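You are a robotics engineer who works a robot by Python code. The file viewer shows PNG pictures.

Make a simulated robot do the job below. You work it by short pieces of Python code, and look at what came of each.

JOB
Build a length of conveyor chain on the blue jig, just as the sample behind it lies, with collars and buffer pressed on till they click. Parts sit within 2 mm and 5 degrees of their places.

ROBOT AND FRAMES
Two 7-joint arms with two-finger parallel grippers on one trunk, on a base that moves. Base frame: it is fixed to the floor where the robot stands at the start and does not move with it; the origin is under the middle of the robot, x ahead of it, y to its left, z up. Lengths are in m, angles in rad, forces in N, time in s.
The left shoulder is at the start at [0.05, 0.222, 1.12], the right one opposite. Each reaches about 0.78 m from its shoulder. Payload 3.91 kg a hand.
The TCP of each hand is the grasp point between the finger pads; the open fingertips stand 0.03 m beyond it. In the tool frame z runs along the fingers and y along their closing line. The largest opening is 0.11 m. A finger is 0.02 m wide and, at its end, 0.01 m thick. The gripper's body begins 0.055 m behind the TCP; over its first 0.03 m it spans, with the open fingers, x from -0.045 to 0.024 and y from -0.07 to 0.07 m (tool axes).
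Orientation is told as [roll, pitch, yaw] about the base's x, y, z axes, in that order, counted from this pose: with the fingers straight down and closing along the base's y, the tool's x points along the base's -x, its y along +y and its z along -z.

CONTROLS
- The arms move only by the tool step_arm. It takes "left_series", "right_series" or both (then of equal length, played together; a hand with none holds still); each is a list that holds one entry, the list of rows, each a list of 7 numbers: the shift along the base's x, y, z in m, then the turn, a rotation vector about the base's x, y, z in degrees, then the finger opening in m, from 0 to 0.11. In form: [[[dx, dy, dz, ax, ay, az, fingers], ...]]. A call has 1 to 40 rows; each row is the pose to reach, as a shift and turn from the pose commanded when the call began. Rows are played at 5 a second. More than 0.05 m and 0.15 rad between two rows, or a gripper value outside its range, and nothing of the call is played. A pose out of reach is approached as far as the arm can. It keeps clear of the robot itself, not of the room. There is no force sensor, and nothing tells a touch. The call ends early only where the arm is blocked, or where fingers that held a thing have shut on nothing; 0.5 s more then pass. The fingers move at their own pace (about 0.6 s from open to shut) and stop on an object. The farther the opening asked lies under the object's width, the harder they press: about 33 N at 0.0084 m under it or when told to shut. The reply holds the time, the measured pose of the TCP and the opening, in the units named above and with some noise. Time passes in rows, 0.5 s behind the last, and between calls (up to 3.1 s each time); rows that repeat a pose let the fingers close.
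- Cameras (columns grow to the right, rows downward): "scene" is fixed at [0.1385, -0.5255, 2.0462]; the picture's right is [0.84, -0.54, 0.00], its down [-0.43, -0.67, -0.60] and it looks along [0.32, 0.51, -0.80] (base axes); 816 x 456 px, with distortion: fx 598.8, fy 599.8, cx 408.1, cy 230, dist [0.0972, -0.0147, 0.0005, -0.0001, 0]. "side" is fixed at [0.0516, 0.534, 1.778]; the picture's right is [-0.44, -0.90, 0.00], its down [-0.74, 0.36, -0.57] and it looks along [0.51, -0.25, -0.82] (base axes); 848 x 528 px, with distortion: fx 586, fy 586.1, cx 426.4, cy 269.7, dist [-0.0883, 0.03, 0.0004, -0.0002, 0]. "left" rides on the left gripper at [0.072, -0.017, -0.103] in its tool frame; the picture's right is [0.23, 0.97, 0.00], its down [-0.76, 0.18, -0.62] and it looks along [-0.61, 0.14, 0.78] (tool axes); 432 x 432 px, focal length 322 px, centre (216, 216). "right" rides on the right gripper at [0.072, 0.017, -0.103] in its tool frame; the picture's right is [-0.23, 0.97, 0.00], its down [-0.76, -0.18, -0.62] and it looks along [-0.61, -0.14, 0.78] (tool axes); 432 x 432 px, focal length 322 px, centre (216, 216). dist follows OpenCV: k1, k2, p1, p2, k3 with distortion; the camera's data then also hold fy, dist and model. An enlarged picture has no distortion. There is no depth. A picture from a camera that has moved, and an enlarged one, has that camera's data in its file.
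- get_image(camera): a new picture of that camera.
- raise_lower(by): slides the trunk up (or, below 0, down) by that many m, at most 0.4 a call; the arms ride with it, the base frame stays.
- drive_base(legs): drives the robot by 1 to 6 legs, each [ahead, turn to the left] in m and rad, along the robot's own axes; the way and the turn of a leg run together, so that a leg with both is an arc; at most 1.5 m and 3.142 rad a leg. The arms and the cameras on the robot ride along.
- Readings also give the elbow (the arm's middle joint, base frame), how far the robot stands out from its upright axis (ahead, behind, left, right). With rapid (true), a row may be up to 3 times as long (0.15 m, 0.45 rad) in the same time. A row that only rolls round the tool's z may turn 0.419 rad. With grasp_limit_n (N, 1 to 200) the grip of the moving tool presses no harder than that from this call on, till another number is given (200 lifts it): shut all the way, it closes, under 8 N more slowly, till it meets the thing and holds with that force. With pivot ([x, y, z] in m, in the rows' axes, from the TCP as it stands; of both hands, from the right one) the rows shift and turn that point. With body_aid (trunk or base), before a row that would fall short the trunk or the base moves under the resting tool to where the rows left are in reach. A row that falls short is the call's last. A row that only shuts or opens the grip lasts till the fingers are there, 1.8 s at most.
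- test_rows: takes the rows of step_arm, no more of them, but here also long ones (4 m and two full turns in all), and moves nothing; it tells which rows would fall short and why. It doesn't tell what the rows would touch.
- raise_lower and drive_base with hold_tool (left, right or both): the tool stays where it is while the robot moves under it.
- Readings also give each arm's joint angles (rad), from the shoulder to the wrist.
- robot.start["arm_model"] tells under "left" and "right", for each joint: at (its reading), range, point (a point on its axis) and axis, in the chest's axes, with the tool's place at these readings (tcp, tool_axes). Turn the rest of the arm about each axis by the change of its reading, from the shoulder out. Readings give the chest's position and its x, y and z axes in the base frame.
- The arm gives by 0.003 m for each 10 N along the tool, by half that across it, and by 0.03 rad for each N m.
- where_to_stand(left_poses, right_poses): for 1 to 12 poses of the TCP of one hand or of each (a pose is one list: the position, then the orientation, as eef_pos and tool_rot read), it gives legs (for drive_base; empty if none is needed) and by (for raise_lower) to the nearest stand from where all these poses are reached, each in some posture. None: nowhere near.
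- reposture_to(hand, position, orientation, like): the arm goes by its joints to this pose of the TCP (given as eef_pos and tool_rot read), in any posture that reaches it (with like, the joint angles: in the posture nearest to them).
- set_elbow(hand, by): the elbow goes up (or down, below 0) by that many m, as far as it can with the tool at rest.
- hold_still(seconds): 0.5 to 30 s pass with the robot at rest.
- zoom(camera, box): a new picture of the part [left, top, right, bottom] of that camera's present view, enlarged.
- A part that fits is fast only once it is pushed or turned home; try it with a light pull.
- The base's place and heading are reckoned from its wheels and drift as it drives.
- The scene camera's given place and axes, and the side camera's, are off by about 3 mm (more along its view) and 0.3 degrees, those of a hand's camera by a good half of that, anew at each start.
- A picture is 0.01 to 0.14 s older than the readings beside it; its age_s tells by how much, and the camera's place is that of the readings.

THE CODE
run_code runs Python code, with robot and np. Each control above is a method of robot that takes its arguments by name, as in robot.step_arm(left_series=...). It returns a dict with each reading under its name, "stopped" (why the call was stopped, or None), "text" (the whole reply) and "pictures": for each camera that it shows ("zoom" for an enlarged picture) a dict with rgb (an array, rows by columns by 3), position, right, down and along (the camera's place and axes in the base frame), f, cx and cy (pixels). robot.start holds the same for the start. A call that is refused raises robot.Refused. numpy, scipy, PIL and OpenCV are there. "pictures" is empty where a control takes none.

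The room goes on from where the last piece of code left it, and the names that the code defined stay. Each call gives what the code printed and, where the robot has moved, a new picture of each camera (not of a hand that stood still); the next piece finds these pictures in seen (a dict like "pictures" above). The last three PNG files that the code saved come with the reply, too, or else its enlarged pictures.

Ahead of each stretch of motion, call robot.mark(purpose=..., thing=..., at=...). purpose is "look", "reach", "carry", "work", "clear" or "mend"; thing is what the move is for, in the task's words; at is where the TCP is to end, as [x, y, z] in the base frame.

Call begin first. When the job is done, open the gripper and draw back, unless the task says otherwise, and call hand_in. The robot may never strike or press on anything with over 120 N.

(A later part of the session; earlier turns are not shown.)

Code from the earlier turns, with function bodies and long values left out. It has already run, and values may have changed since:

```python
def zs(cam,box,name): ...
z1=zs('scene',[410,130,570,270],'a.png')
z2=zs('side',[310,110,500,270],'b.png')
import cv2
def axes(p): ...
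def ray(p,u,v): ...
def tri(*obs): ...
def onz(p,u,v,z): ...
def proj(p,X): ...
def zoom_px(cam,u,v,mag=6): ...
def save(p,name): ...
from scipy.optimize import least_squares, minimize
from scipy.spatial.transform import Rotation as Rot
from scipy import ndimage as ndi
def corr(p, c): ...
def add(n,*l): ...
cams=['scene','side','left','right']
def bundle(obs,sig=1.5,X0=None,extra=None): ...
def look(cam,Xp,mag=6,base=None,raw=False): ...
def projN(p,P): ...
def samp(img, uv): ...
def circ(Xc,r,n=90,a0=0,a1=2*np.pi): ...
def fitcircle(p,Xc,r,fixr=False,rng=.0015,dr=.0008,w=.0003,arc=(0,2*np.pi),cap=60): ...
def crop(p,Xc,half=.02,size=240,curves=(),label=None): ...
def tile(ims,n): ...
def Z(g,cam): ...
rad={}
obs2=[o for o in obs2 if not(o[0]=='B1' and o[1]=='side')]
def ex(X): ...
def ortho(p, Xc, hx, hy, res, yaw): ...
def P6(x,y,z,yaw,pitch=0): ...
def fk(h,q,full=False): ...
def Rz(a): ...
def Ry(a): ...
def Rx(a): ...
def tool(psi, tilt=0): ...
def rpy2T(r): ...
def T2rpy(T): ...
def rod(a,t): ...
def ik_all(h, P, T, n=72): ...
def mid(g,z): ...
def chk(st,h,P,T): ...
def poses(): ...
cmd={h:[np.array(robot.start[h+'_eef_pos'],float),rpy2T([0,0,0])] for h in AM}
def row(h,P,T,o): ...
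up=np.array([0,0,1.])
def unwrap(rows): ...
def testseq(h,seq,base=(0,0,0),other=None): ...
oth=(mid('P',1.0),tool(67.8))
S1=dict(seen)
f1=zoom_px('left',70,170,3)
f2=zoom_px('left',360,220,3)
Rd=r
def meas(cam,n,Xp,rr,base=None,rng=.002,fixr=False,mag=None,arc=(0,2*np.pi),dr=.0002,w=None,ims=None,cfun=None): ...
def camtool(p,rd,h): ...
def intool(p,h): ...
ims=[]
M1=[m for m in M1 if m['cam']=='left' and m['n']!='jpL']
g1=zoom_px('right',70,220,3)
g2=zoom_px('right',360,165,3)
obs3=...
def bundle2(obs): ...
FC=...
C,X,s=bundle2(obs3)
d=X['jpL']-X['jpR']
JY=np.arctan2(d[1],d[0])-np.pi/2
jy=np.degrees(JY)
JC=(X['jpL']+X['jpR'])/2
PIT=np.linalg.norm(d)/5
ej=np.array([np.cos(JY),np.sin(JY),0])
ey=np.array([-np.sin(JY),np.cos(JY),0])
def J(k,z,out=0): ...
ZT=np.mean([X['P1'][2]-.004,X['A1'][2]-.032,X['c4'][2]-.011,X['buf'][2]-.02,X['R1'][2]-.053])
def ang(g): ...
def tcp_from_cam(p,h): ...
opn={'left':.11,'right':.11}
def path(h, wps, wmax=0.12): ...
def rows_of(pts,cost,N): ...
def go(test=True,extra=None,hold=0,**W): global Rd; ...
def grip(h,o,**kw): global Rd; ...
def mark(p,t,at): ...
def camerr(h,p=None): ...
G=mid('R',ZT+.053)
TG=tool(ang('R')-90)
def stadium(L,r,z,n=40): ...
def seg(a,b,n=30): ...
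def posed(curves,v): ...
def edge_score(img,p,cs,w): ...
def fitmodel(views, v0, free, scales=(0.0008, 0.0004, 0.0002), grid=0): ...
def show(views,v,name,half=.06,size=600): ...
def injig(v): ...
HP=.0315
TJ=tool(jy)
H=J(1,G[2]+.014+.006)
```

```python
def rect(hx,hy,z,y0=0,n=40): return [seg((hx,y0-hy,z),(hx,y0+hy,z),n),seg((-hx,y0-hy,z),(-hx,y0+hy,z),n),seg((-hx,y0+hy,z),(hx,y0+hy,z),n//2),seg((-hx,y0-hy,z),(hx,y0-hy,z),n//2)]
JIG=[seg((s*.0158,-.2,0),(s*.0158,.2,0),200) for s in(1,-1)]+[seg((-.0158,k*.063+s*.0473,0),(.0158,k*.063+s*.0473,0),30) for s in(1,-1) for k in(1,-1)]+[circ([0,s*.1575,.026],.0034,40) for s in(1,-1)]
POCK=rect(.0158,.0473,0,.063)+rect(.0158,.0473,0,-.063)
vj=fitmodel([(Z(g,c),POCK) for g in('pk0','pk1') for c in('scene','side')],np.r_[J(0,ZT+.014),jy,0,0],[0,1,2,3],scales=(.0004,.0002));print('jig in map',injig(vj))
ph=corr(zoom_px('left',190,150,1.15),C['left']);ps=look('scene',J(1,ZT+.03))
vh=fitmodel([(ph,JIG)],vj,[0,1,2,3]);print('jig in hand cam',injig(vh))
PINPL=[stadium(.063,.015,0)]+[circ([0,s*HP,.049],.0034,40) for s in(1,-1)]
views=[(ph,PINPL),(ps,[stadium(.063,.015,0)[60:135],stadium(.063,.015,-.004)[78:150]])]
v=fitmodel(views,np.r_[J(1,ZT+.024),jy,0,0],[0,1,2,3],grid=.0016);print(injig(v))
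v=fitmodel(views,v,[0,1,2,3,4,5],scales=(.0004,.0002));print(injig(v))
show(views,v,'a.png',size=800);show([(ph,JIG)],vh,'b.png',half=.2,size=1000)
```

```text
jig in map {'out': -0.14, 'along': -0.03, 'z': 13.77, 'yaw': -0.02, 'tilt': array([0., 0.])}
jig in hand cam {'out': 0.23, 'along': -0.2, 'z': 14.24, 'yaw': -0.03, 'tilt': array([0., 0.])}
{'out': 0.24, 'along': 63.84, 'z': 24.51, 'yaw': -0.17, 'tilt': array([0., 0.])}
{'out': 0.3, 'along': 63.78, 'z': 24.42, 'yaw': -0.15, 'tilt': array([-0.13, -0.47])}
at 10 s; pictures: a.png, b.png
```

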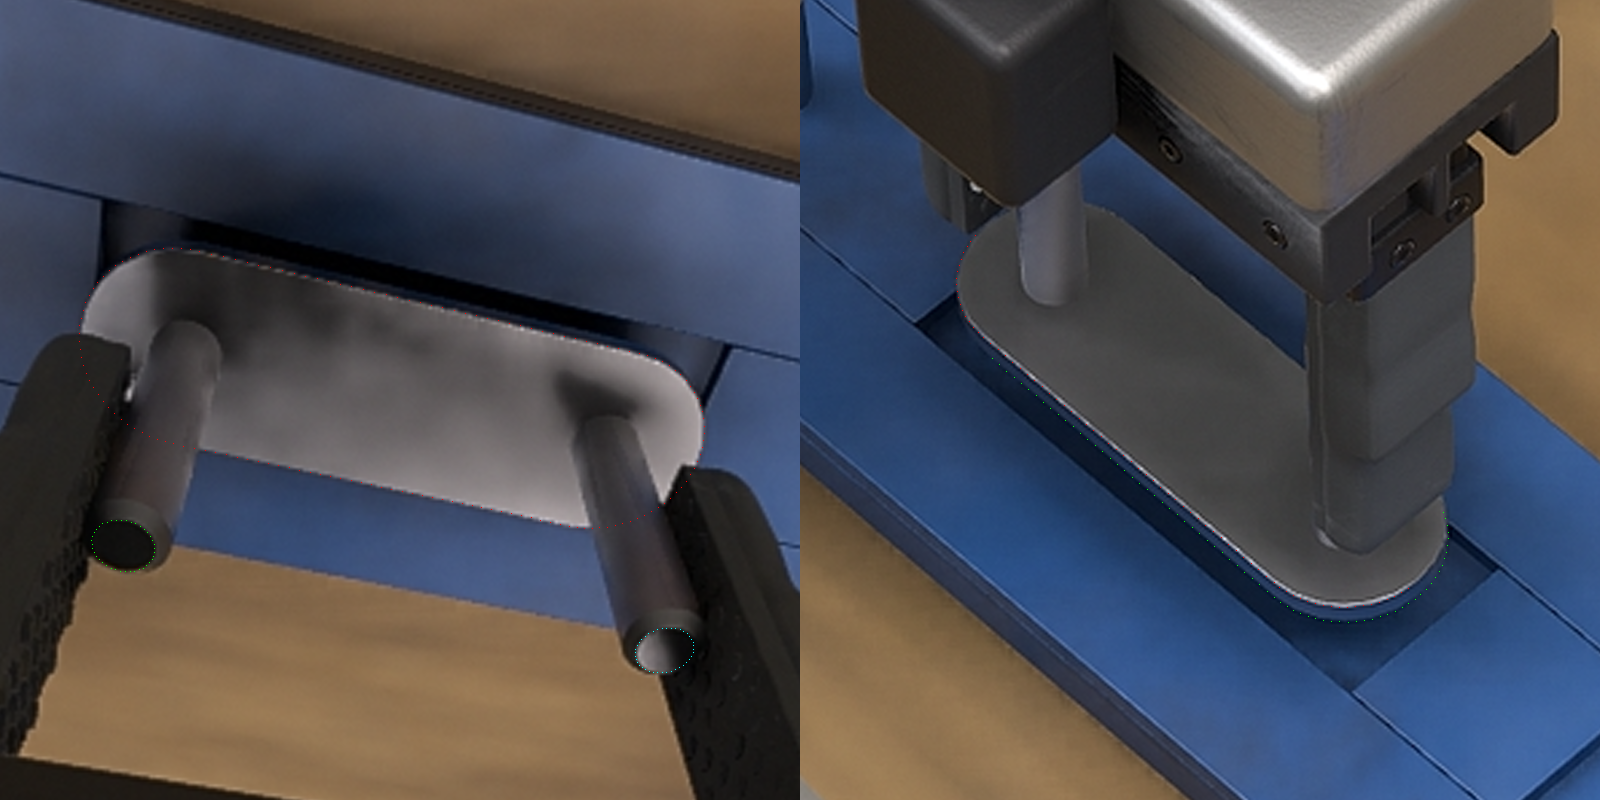

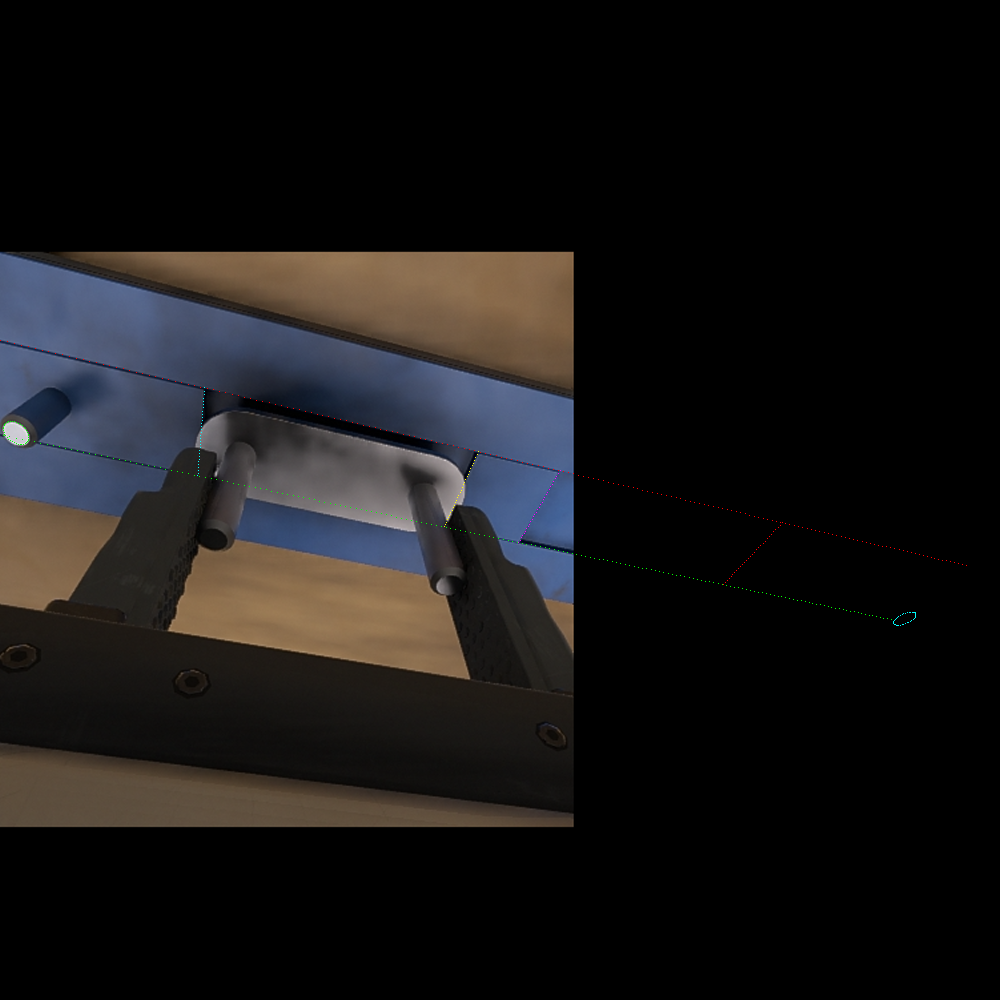

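```python
camerr('left')
P=cmd['left'][0]-.0002*ej-.0009*ey;T=Rz(.15)@TJ
go(left=[(P-.003*up,T,.062,.005),(P-.0107*up,T,.062,.005)])
camerr('left')
ph=corr(zoom_px('left',190,150,1.15),C['left']);ps=look('scene',J(1,ZT+.03))
vh=fitmodel([(ph,JIG)],vj,[0,1,2,3]);print('jig in hand cam',injig(vh))
views=[(ph,PINPL),(ps,[stadium(.063,.015,0)[60:135]])]
v=fitmodel(views,np.r_[J(1,ZT+.014),jy,0,0],[0,1,2,3],grid=.0008);print(injig(v))
v=fitmodel(views,v,[0,1,2,3,4,5],scales=(.0004,.0002));print(injig(v))
show(views,v,'a.png',size=700)
```

```text
left cam-derived - cmd mm [-0.79  0.88  0.53] deg [-0.01  0.13 -0.06]
left rows 4 t 10.9 stopped None read-cmd mm [ 1.2  1.  -0. ] deg [ 0.    0.   -0.21] open 0.0724 q [ 1.78  0.55 -2.02  1.34 -1.31  1.29  0.93] chest [0.0009, 0.0007, 1.1211]
left cam-derived - cmd mm [ 0.23 -0.7   0.21] deg [ 0.06  0.15 -0.27]
jig in hand cam {'out': -0.04, 'along': -1.03, 'z': 13.24, 'yaw': 0.1, 'tilt': array([0., 0.])}
{'out': 0.66, 'along': 61.26, 'z': 13.64, 'yaw': -0.07, 'tilt': array([0., 0.])}
{'out': 0.69, 'along': 61.16, 'z': 13.62, 'yaw': -0.06, 'tilt': array([-0.14, -0.23])}
at 11 s; pictures: scene, left, side, a.png
```

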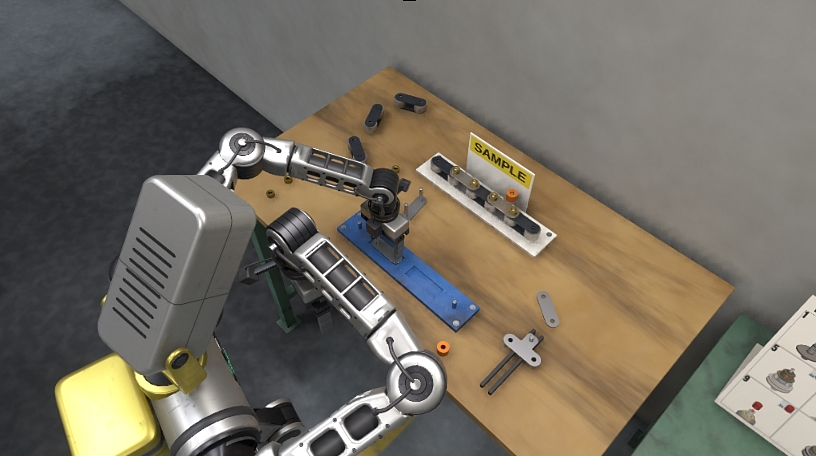

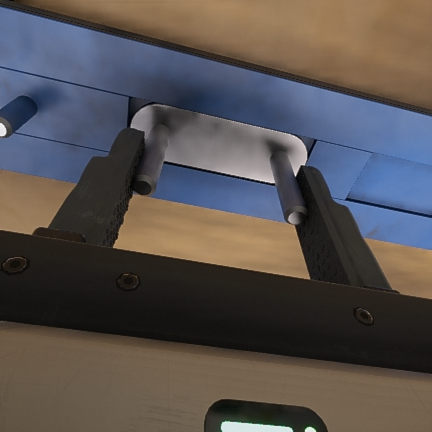

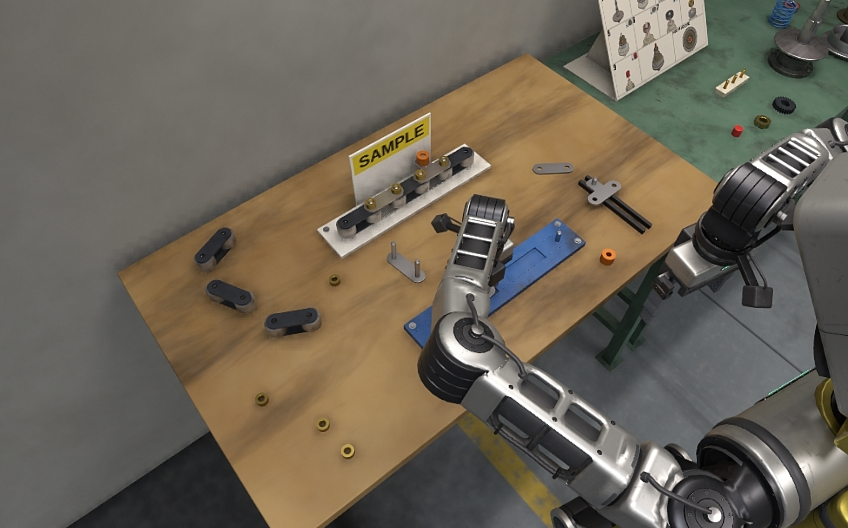

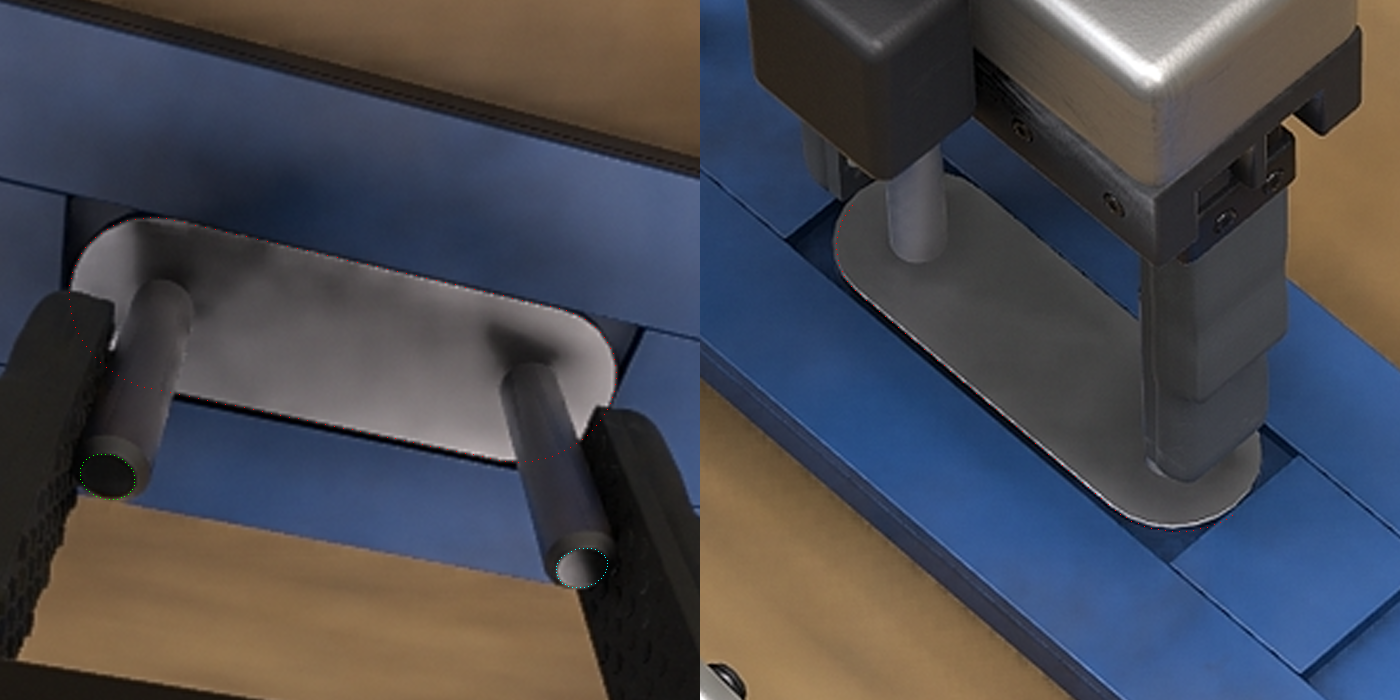

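```python
def rereg(p,vseen,vtrue):
    Ra=Rz(vseen[3])@Ry(vseen[5])@Rx(vseen[4]);Rb=Rz(vtrue[3])@Ry(vtrue[5])@Rx(vtrue[4]);R=Rb@Ra.T
    q=dict(p);q['position']=R@(p['position']-vseen[:3])+vtrue[:3]
    for k in('right','down','along'): q[k]=R@p[k]
    return q
ph2=rereg(ph,vh,vj)
views=[(ph2,PINPL),(ps,[stadium(.063,.015,0)[60:135]])]
v=fitmodel(views,np.r_[J(1,ZT+.014),jy,0,0],[0,1,2,3],grid=.0008);print(injig(v))
v=fitmodel(views,v,[0,1,2,3,4,5],scales=(.0004,.0002));print(injig(v))
v2=fitmodel(views[1:],np.r_[J(1,vj[2]),jy,0,0],[0,1,3],scales=(.0004,.0002));print('scene only',injig(v2))
def true_tcp(p,h):
    n=corr(intool(p,h),C[h]);T=axes(p).T@axes(n);return p['position']-T@n['position'],T
def tcperr(p,h):
    P,T=true_tcp(p,h);print(h,'true - cmd mm',np.round((P-cmd[h][0])*1000,2),'deg',np.round(np.degrees(Rot.from_matrix(T@cmd[h][1].T).as_rotvec()),2));return P,T
tcperr(ph2,'left');
```

```text
{'out': 0.56, 'along': 62.16, 'z': 13.92, 'yaw': -0.26, 'tilt': array([0., 0.])}
{'out': 0.6, 'along': 62.12, 'z': 13.86, 'yaw': -0.21, 'tilt': array([-0.09, -0.29])}
scene only {'out': 0.61, 'along': 62.28, 'z': 13.77, 'yaw': -0.16, 'tilt': array([0., 0.])}
left true - cmd mm [0.04 0.28 0.74] deg [ 0.06  0.15 -0.39]
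at 11 s; pictures: none, as the robot has not moved
```

```python
P=cmd['left'][0]-.0004*ej+.0005*ey;T=cmd['left'][1]
def release(h,o,wps,pre=None,n=2):
    # open in place over n rows, then draw back along wps, in one call
    global Rd
    P0,T0_=cmd[h];o0=opn[h];rows=[]
    if pre is not None: rows.append(row(h,pre,T0_,o0))
    rows+=[row(h,P0 if pre is None else pre,T0_,o)]*n
    opn[h]=o;pts,cost=path(h,wps);N=int(np.ceil(cost[-1]+1.5));rows+=rows_of(pts,cost,N);opn[h]=o0
    t=robot.test_rows(**{h+'_series':[rows]})['text']
    if 'every row is in reach' not in t: raise Exception(t)
    Rd=robot.step_arm(**{h+'_series':[rows]});cmd[h]=[np.array(wps[-1][0]),wps[-1][1]];opn[h]=wps[-1][2]
    print(h,'t',Rd['time_s'],Rd['stopped'],np.round((Rd[h+'_eef_pos']-cmd[h][0])*1000,1),Rd[h+'_opening'],np.round(Rd[h+'_joint angles'],2),Rd['chest position'])
    if Rd['stopped']: raise Exception(Rd['text'])
E=np.r_[P[:2],.99]
mark('clear','first pin plate',E)
release('left',.09,[(E,T,.09,.03)],pre=P)
print('sign',tri((corr(z1,C['scene']),347,9),(corr(z2,C['side']),241,153)),tri((corr(z1,C['scene']),552,141),(corr(z2,C['side']),508,11)))
for base,tA in[((.225,.075,0),32),((.235,.04,0),35),((.24,0,0),40)]:
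    print('BASE',base)
    TA=tool(35.7,tA);TJ_=tool(jy,tA)
    print(testseq('left',[(mid('Q',.97),tool(-69)),(mid('Q',.89),tool(-69)),(J(-1,.95),tool(jy)),(J(-1,.9),tool(jy)),(mid('C',.875),tool(-14.8)),(J(2,.97),tool(jy)),(J(2,.89),tool(jy)),(mid('B',.95),tool(-49.4)),(mid('B',.875),tool(-49.4)),(J(0,.95),tool(jy)),(J(0,.89),tool(jy))],base,oth))
    print(testseq('left',[(J(0,.95),tool(jy)),(mid('A',.92)-.018*TA[:,2],TA),(mid('A',.858)-.018*TA[:,2],TA),(J(-2,.96)-.018*TJ_[:,2],TJ_),(J(-2,.872)-.018*TJ_[:,2],TJ_),(X['c4']+.08*up,tool(jy)),(X['c4']+.02*up,tool(jy)),(J(1.5,.9),tool(jy)),(X['c3']+.02*up,tool(jy))],base,oth))
```

```text
left t 13.1 None [ 1.4 -0.1  1.6] 0.0904 [ 1.92  0.56 -1.95  1.32 -1.24  1.47  0.91] [0.001, 0.0006, 1.1211]
sign (array([0.848 , 0.3066, 0.9879]), [np.float64(0.61), np.float64(0.61)]) (array([0.89  , 0.1136, 0.9907]), [np.float64(1.14), np.float64(1.14)])
BASE (0.225, 0.075, 0)
every row is in reach
left hand would fall short: row 6, 7, 8 (row 6: joint 4 at its end (1 is at the shoulder); short by 0.374 m and 0.384 rad; another posture of the arm reaches the last pose; with body_aid the robot looks for a place from which the rows are in reach)
BASE (0.235, 0.04, 0)
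every row is in reach
left hand would fall short: row 6, 7, 8 (row 6: joint 4 at its end (1 is at the shoulder); short by 0.414 m and 0.454 rad; another posture of the arm reaches the last pose; with body_aid the robot looks for a place from which the rows are in reach)
BASE (0.24, 0, 0)
left hand would fall short: row 9 (row 9: the arm is stretched; short by 0.012 m and 0.0 rad; another posture of the arm reaches the last pose; with body_aid the robot looks for a place from which the rows are in reach)
left hand would fall short: row 6, 7, 8, 9 (row 6: joint 4 at its end (1 is at the shoulder); short by 0.458 m and 0.593 rad; another posture of the arm reaches the last pose; with body_aid the robot looks for a place from which the rows are in reach)
at 13 s; pictures: scene, left, side
```

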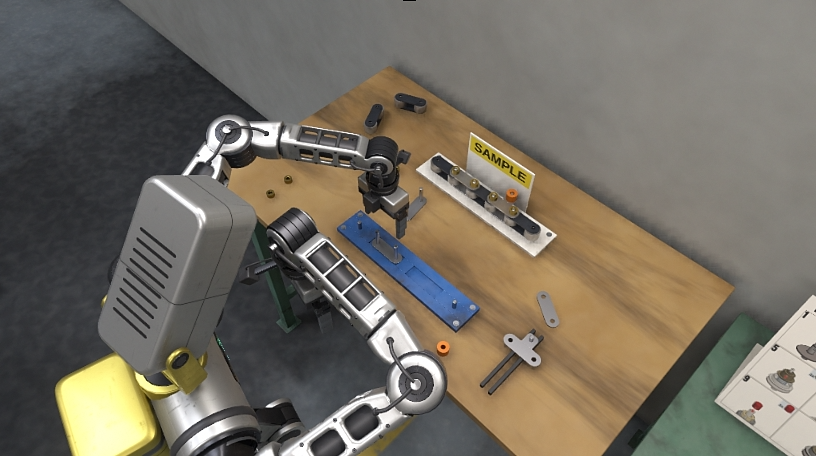

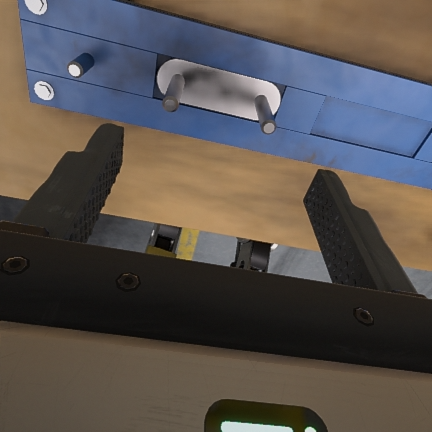

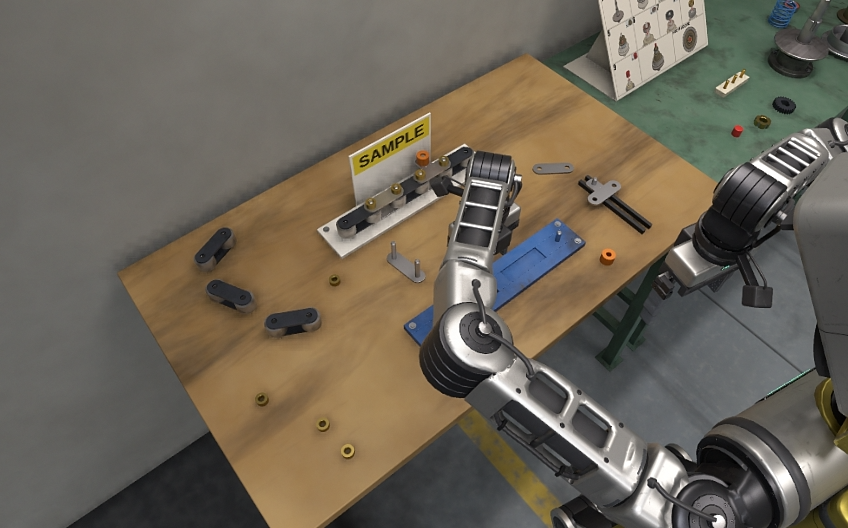

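```python
def drive(legs):
    global Rd
    a=np.array(Rd['chest position']);Ra=np.array(Rd['chest axes']).T;b0=Rd['robot x, y, heading']
    Rd=robot.drive_base(legs=legs);print(Rd['text'])
    b=np.array(Rd['chest position']);Rb=np.array(Rd['chest axes']).T
    R=Rz(np.degrees(np.arctan2(Rb[1,0],Rb[0,0])-np.arctan2(Ra[1,0],Ra[0,0])))
    for h in cmd:
        cmd[h]=[R@(cmd[h][0]-a)+np.r_[b[:2],a[2]],R@cmd[h][1]];print(h,(Rd[h+'_eef_pos']-cmd[h][0])*1000)
mark('reach','second pin plate',mid('Q',ZT+.053))
drive([[.04,.25],[.156,0],[.04,-.25]])
```

```text
time_s: 16.5
left_eef_pos: [0.765, 0.2431, 0.99]
left_tool_rot: [-0.003, -0.002, -2.921]
left_opening: 0.0904
left_joint angles: [1.922, 0.56, -1.948, 1.323, -1.237, 1.473, 0.913]
left_elbow: [0.5331, 0.4117, 1.2014]
right_eef_pos: [0.5107, 0.0746, 1.1171]
right_tool_rot: [0.0, -0.002, -0.006]
right_opening: 0.1096
right_joint angles: [1.861, 0.124, -1.183, 1.843, -1.162, 1.88, -1.302]
right_elbow: [0.5638, -0.1918, 1.2116]
trunk travel left (down, up): [-0.362, 0.121]
robot x, y, heading: [0.2337, 0.05, -0.003]
stands out: [0.627, 0.293, 0.437, 0.302]
chest position: [0.2309, 0.0482, 1.1192]
chest axes: [[1.0, -0.0049, -0.0001], [0.0049, 1.0, 0.0001], [0.0001, -0.0001, 1.0]]
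left [2.8954 0.9584 0.    ]
right [ 1.4804  2.6635 -1.2   ]
at 17 s; pictures: scene, right, left, side
```

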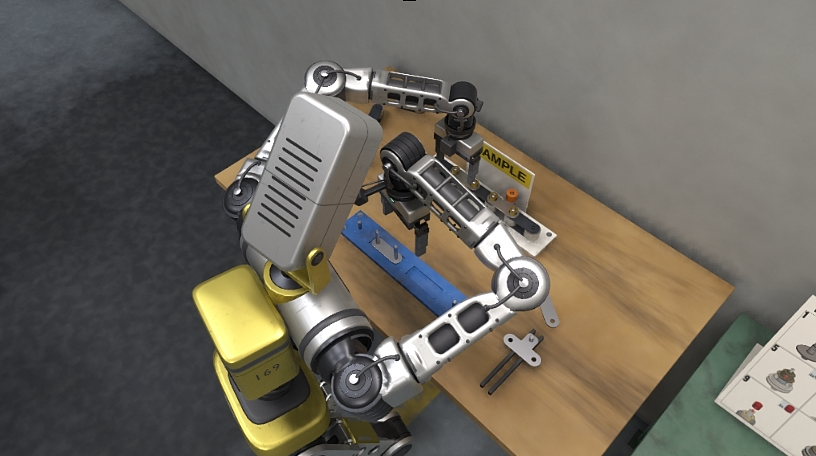

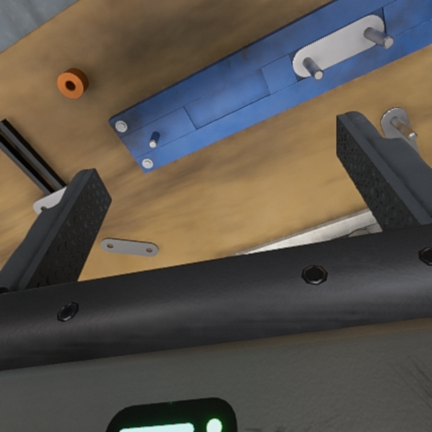

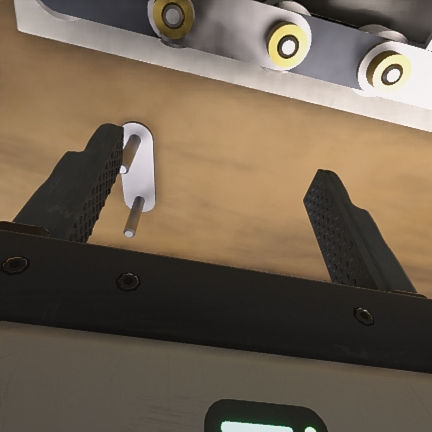

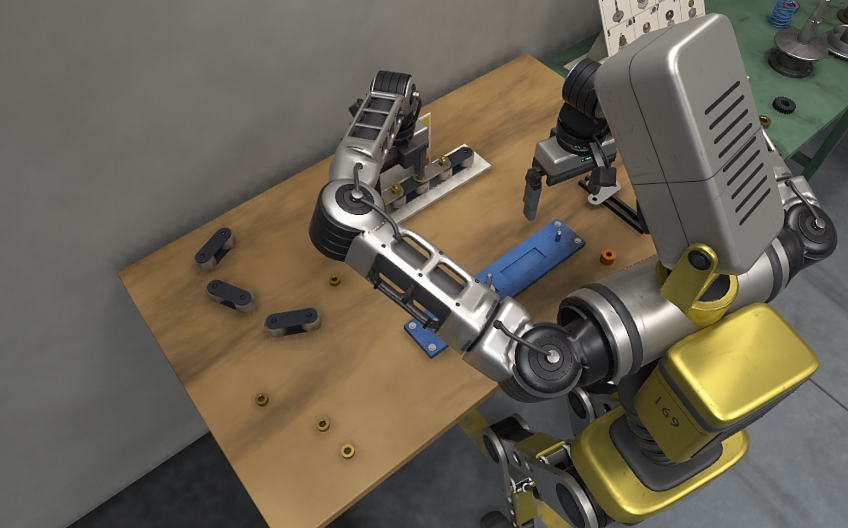

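```python
ODO=np.zeros(6) # reading frame -> map: shift, rotvec about the jig centre
def tomap(p,o=None):
    o=ODO if o is None else o;R=Rot.from_rotvec(o[3:]).as_matrix();q=dict(p)
    q['position']=R@(p['position']-JC)+JC+o[:3]
    for k in('right','down','along'): q[k]=R@p[k]
    return q
def hcorr(h): return lambda p:tomap(corr(p,C[h]))
def pnp(h,names,rng=.003,sig=(.005,.005,.002,.002,.002,.01),png='a.png'):
    base=robot.get_image(camera=h)['pictures'][h];ims=[]
    M=[meas(h,n,X[n],rad[n],base,rng=rng,fixr=True,ims=ims,cfun=hcorr(h),w=.0004) for n in names]
    def res(o): return np.r_[np.concatenate([(proj(tomap(corr(m['pr'],C[h]),o),X[m['n']])-m['uv'])/1. for m in M]),(o-ODO)/np.array(sig)]
    s=least_squares(res,ODO,x_scale=1e-3,loss='soft_l1')
    print(h,'odo',np.round(s.x*1000,2),'res px',np.round(s.fun[:-6],1))
    if png: save(tile(ims,min(7,len(ims))),png)
    P,T=tcperr(tomap(corr(base,C[h]),s.x),h);return s.x,P,T
oL,PL,TL=pnp('left',['s2','s3','Q1','Q2'],rng=.005)
oR,PR,TR=pnp('right',['bNR','bFR','buf','P1','P2'],rng=.005,png='b.png')
```

```text
left odo [-4.69  1.92  0.25  0.7   0.66  2.09] res px [ 0.8 -0.3 -0.5  0.2 -0.8 -0.1  0.7  0.2]
left true - cmd mm [-1.76  3.09  1.08] deg [0.09 0.15 0.03]
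right odo [-5.79  1.56 -0.04 -0.33 -0.48  2.81] res px [-0.  -0.2 -0.1 -0.2  0.1  0.1  0.   0.  -0.   0.3]
right true - cmd mm [-4.2   2.17 -0.06] deg [ 0.04 -0.1   0.17]
at 17 s; pictures: a.png, b.png
```

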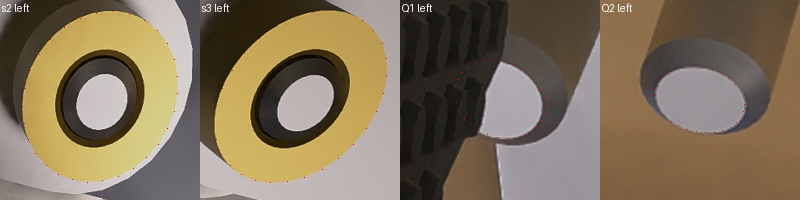

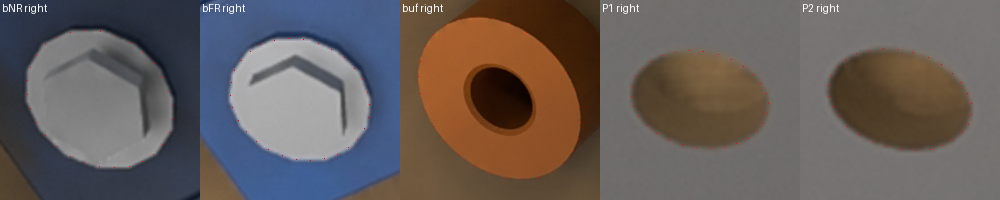

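```python
ODO=np.array([-.0052,.0017,.0001,0,0,.0025])
cmd['left']=[PL-[0,0,.0006],Rz(.12)@cmd['left'][1]];cmd['right']=[PR,Rz(.14)@cmd['right'][1]]
def row(h,P,T,o):
    Ri=Rot.from_rotvec(-ODO[3:]).as_matrix()
    return [float(v) for v in np.r_[Ri@(P-cmd[h][0]),Ri@np.degrees(Rot.from_matrix(T@cmd[h][1].T).as_rotvec()),o]]
def rdpos(h): return Rot.from_rotvec(ODO[3:]).as_matrix()@(np.array(Rd[h+'_eef_pos'])-JC)+JC+ODO[:3]
def report(h):
    print(h,'t',Rd['time_s'],'stopped',Rd['stopped'],'read-cmd',np.round((rdpos(h)-cmd[h][0])*1000,1),'deg',np.round(np.degrees(Rot.from_matrix(rpy2T(Rd[h+'_tool_rot'])@cmd[h][1].T).as_rotvec()+ODO[3:]),2),'open',Rd[h+'_opening'],'q',np.round(Rd[h+'_joint angles'],2),'chest',Rd['chest position'])
def play(h,rows,end,**kw):
    global Rd
    assert len(rows)<=40,len(rows)
    t=robot.test_rows(**{h+'_series':[rows]})['text']
    if 'every row is in reach' not in t: raise Exception(t)
    Rd=robot.step_arm(**{h+'_series':[rows]},**kw);cmd[h]=[np.array(end[0],float),end[1]];opn[h]=end[2];report(h)
    if Rd['stopped']: raise Exception(Rd['text'])
def mv(h,wps,**kw):
    pts,cost=path(h,wps);play(h,rows_of(pts,cost,int(np.ceil(cost[-1]+1.5))),wps[-1],**kw)
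def release(h,o,wps,n=2,**kw):
    rows=[row(h,*cmd[h],o)]*n;o0=opn[h];opn[h]=o;pts,cost=path(h,wps);opn[h]=o0
    play(h,rows+rows_of(pts,cost,int(np.ceil(cost[-1]+1.5))),wps[-1],**kw)
HPp=mid('P',.97)
mark('reach','plain top plate',HPp)
mv('right',[(HPp+[-.03,0,.07],tool(ang('P')+12),.06,.04,.06),(HPp,tool(ang('P')),.05,.03)])
G=mid('Q',ZT+.053);TG=tool(ang('Q')-90)
mark('reach','second pin plate',G)
mv('left',[(G+.07*up,tool(ang('Q')-86),.09,.03,.02),(G+.045*up,TG,.09,.016)])
o,P,T=pnp('left',['Q1','Q2'],sig=(.002,.002,.001,.001,.001,.002))
```

```text
right t 20.7 stopped None read-cmd [-0.4  2.7 -0.4] deg [ 0.13  0.01 -0.03] open 0.0509 q [ 1.74  0.54 -1.73  1.31 -1.41  1.55 -0.43] chest [0.231, 0.0482, 1.119]
left t 23.9 stopped None read-cmd [-0.4  1.3 -1.3] deg [ 0.28 -0.08 -0.25] open 0.0904 q [ 1.86  0.9  -1.92  1.85 -1.44  1.41 -0.29] chest [0.231, 0.0483, 1.1197]
left odo [-5.02  0.51 -1.31 -0.18  0.27 -0.06] res px [ 0.2 -0.6 -0.3  0.5]
left true - cmd mm [ 0.54 -0.82 -1.06] deg [ 0.18 -0.08 -0.31]
at 24 s; pictures: scene, right, left, side, a.png
```

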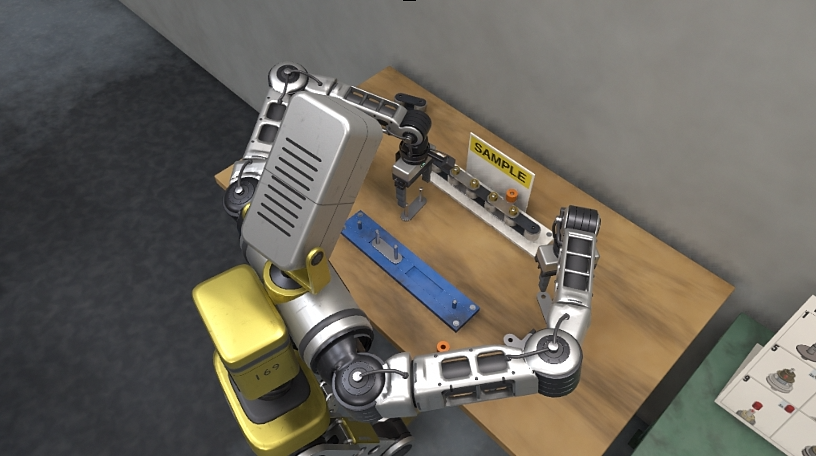

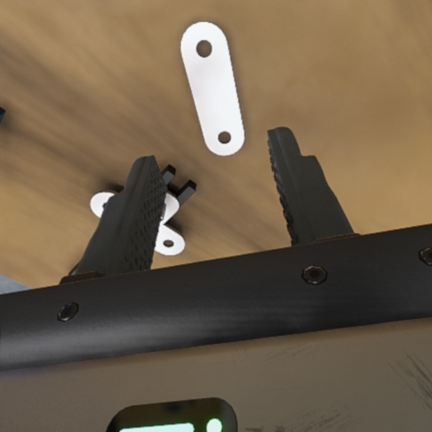

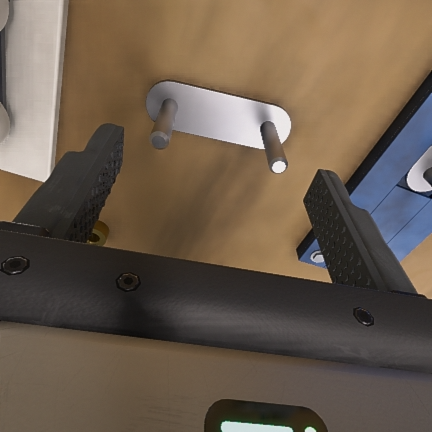

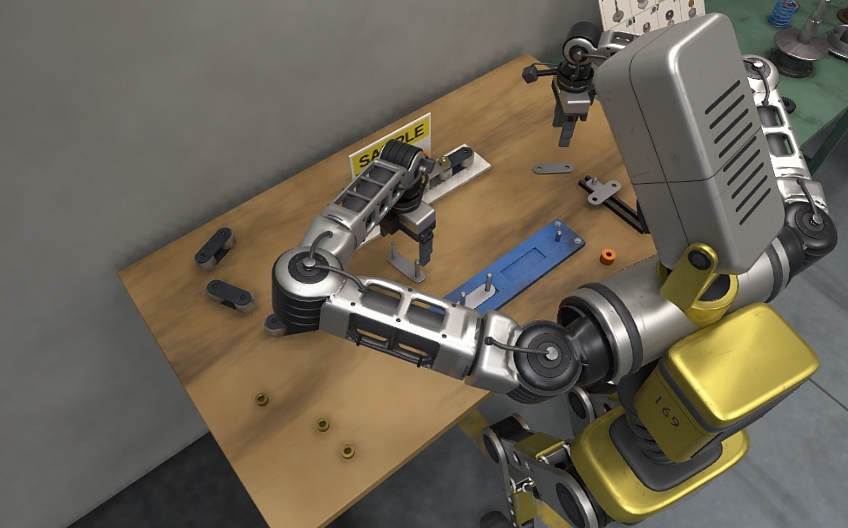

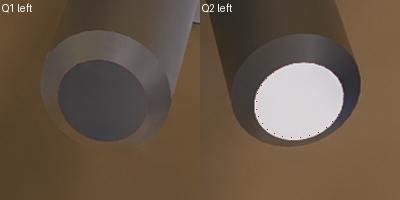

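```python
mv('left',[(G,TG,.09,.016)])
grip('left',.062)
assert abs(Rd['left_opening']-.0725)<.002
H=J(-1,G[2]+.014+.006)
mark('carry','second pin plate',J(-1,G[2]+.010))
mv('left',[(G+.075*up,TG,.062,.025,.04),(H+.05*up,TJ,.062,.04,.035),(H,TJ,.062,.016)])
def handjig(h,model=None,vref=None,uvm=(216,150,1.05),grid=.0016,free=[0,1,2,3]):
    model=JIG if model is None else model;vref=vj if vref is None else vref
    ph=hcorr(h)(zoom_px(h,*uvm));vh=fitmodel([(ph,model)],vref,free,grid=grid)
    print('jig in hand cam',injig(vh));p=rereg(ph,vh,vref);tcperr(p,h);return p
def pinplate_meas(k,z,grid=.0016):
    ph=handjig('left');ps=look('scene',J(k,ZT+.03))
    views=[(ph,PINPL),(ps,[stadium(.063,.015,0)[60:135]])]
    v=fitmodel(views,np.r_[J(k,ZT+z),jy,0,0],[0,1,2,3],grid=grid);print(injig(v))
    v=fitmodel(views,v,[0,1,2,3,4,5],scales=(.0004,.0002));print(injig(v))
    show(views,v,'a.png',size=600);return v
v=pinplate_meas(-1,.024)
```

```text
left t 25.3 stopped None read-cmd [-1.2  0.5  1.2] deg [ 0.28 -0.08 -0.2 ] open 0.0904 q [ 1.8   0.88 -1.99  1.85 -1.5   1.3  -0.27] chest [0.231, 0.0482, 1.1189]
left grip 0.062 -> 0.0724 None t 25.8
left t 29.8 stopped None read-cmd [-1.9  0.5  1.3] deg [ 0.29  0.3  -0.26] open 0.0724 q [ 1.91  0.3  -1.96  2.02 -1.39  1.18  1.84] chest [0.2325, 0.0486, 1.1211]
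jig in hand cam {'out': -1.08, 'along': 0.82, 'z': 14.42, 'yaw': 0.06, 'tilt': array([0., 0.])}
left true - cmd mm [-0.56 -0.94  0.59] deg [ 0.21  0.25 -0.51]
{'out': -1.86, 'along': -63.96, 'z': 23.89, 'yaw': -0.33, 'tilt': array([0., 0.])}
{'out': -1.81, 'along': -64.1, 'z': 23.82, 'yaw': -0.24, 'tilt': array([-0.17, -0.21])}
at 30 s; pictures: scene, left, side, a.png
```

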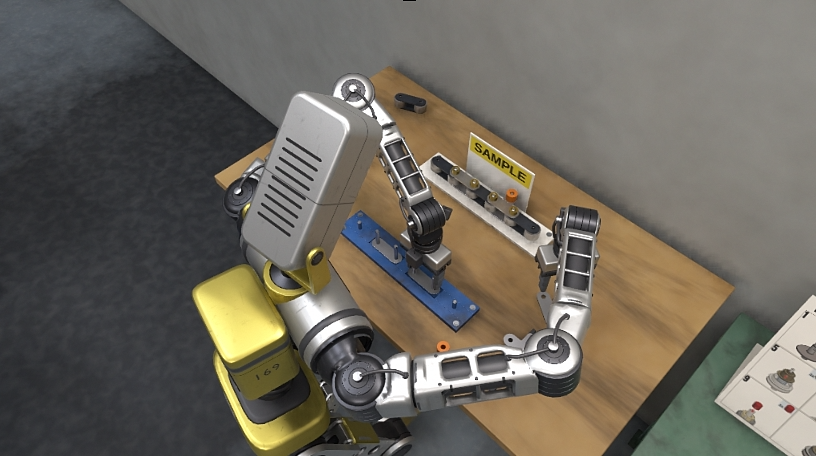

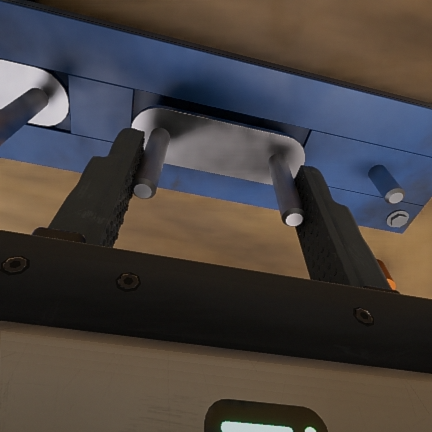

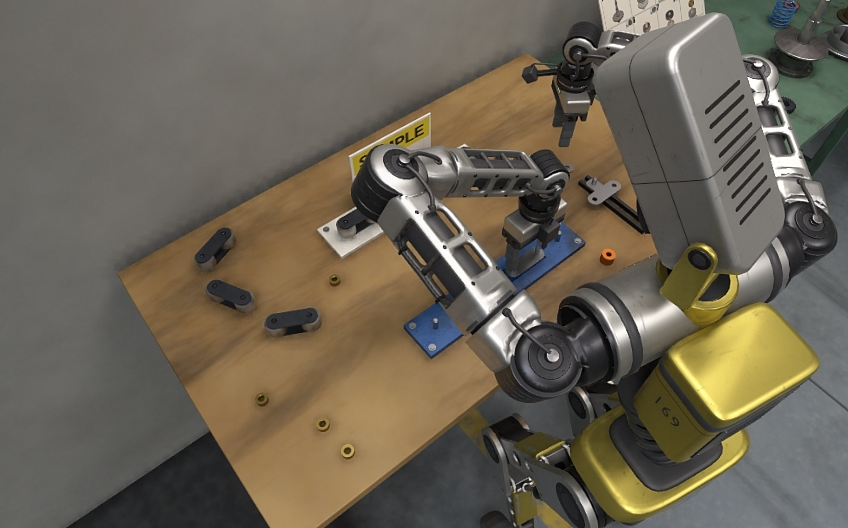

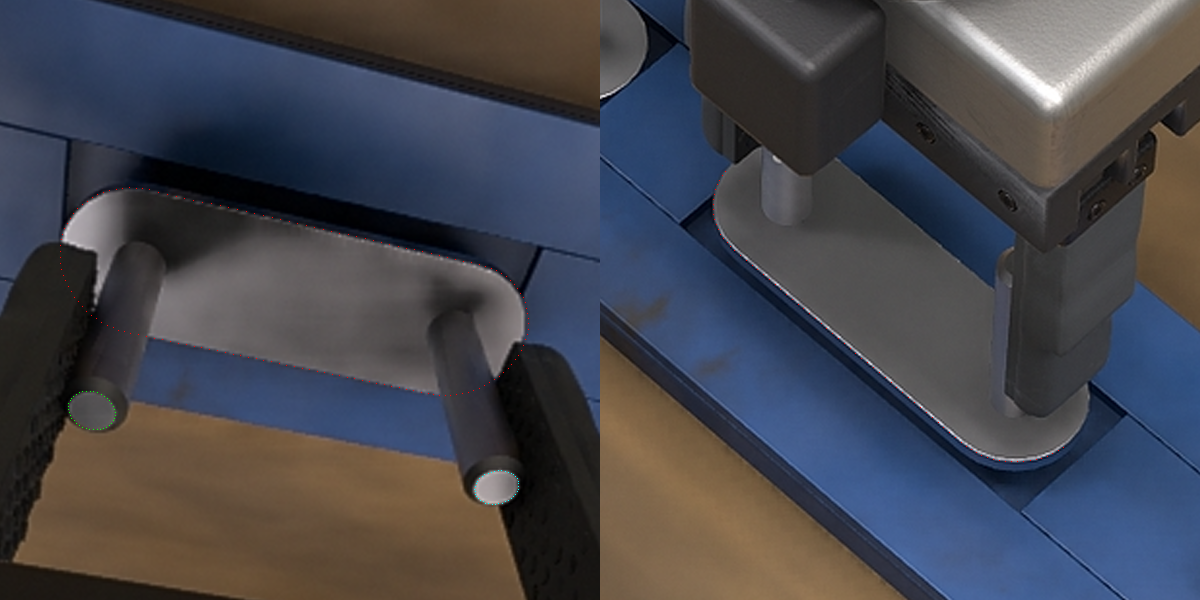

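```python
P=cmd['left'][0]+.0015*ej+.0012*ey;T=Rz(.27)@TJ
mv('left',[(P-.003*up,T,.062,.004),(P-.0103*up,T,.062,.004)])
v=pinplate_meas(-1,.014,grid=.0008)
```

```text
left t 30.8 stopped None read-cmd [-0.8 -0.1  4.6] deg [ 0.22 -0.18 -0.19] open 0.0724 q [ 1.9   0.3  -1.98  2.02 -1.41  1.17  1.85] chest [0.2307, 0.0491, 1.1211]
jig in hand cam {'out': -0.18, 'along': 1.12, 'z': 14.31, 'yaw': 0.33, 'tilt': array([0., 0.])}
left true - cmd mm [ 0.52 -0.71  4.99] deg [ 0.19 -0.2  -0.39]
{'out': 0.83, 'along': -62.81, 'z': 17.81, 'yaw': 0.06, 'tilt': array([0., 0.])}
{'out': 1.01, 'along': -62.94, 'z': 17.59, 'yaw': 0.21, 'tilt': array([-0.22, -0.77])}
at 31 s; pictures: scene, left, side, a.png
```

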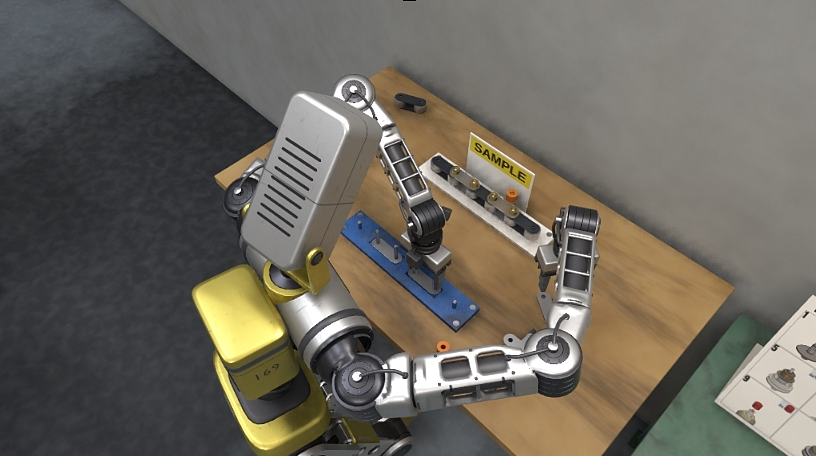

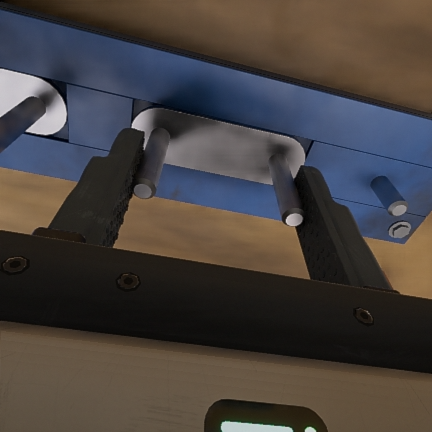

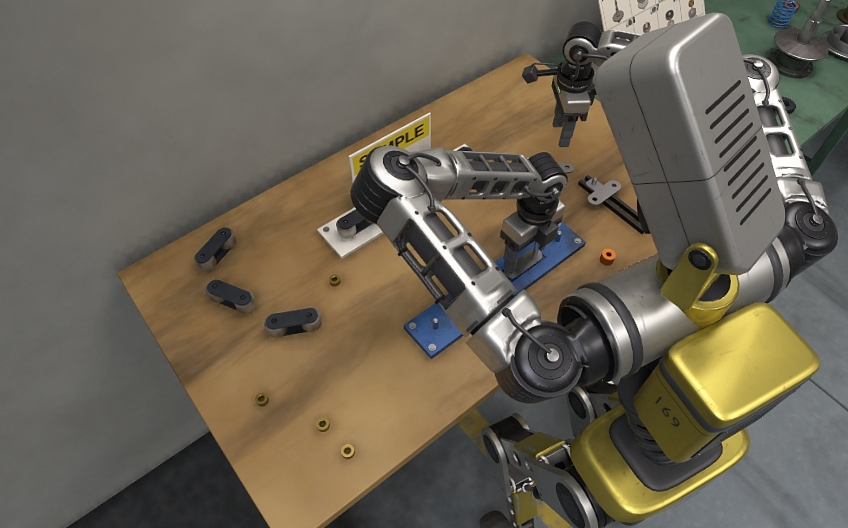

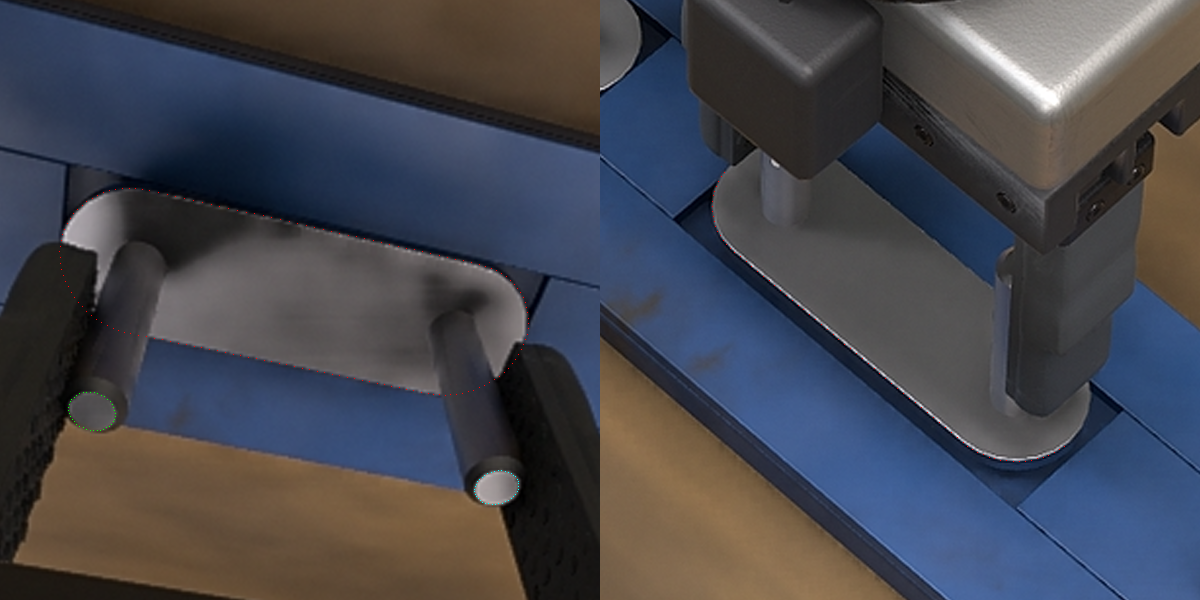

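```python
P0=cmd['left'][0];P=P0-.0010*ej;T=Rz(.15)@TJ
mark('mend','second pin plate',P)
play('left',[row('left',P0+.004*up,T,.062),row('left',P+.004*up,T,.062),row('left',P+.002*up,T,.062),row('left',P+.0003*up,T,.062)],(P+.0003*up,T,.062))
v=pinplate_meas(-1,.014,grid=.0008)
```

```text
left t 31.8 stopped None read-cmd [-0.1 -0.3  4.2] deg [ 0.24 -0.3   0.05] open 0.0724 q [ 1.9   0.3  -1.98  2.02 -1.41  1.17  1.86] chest [0.2308, 0.0493, 1.121]
jig in hand cam {'out': -1.14, 'along': 1.88, 'z': 13.96, 'yaw': 0.05, 'tilt': array([0., 0.])}
left true - cmd mm [ 1.52 -0.76  4.56] deg [ 0.2  -0.26  0.05]
{'out': -0.81, 'along': -64.48, 'z': 13.34, 'yaw': 0.06, 'tilt': array([0., 0.])}
{'out': -0.91, 'along': -64.52, 'z': 13.09, 'yaw': 0.11, 'tilt': array([-0.07,  1.59])}
at 32 s; pictures: scene, side, a.png
```

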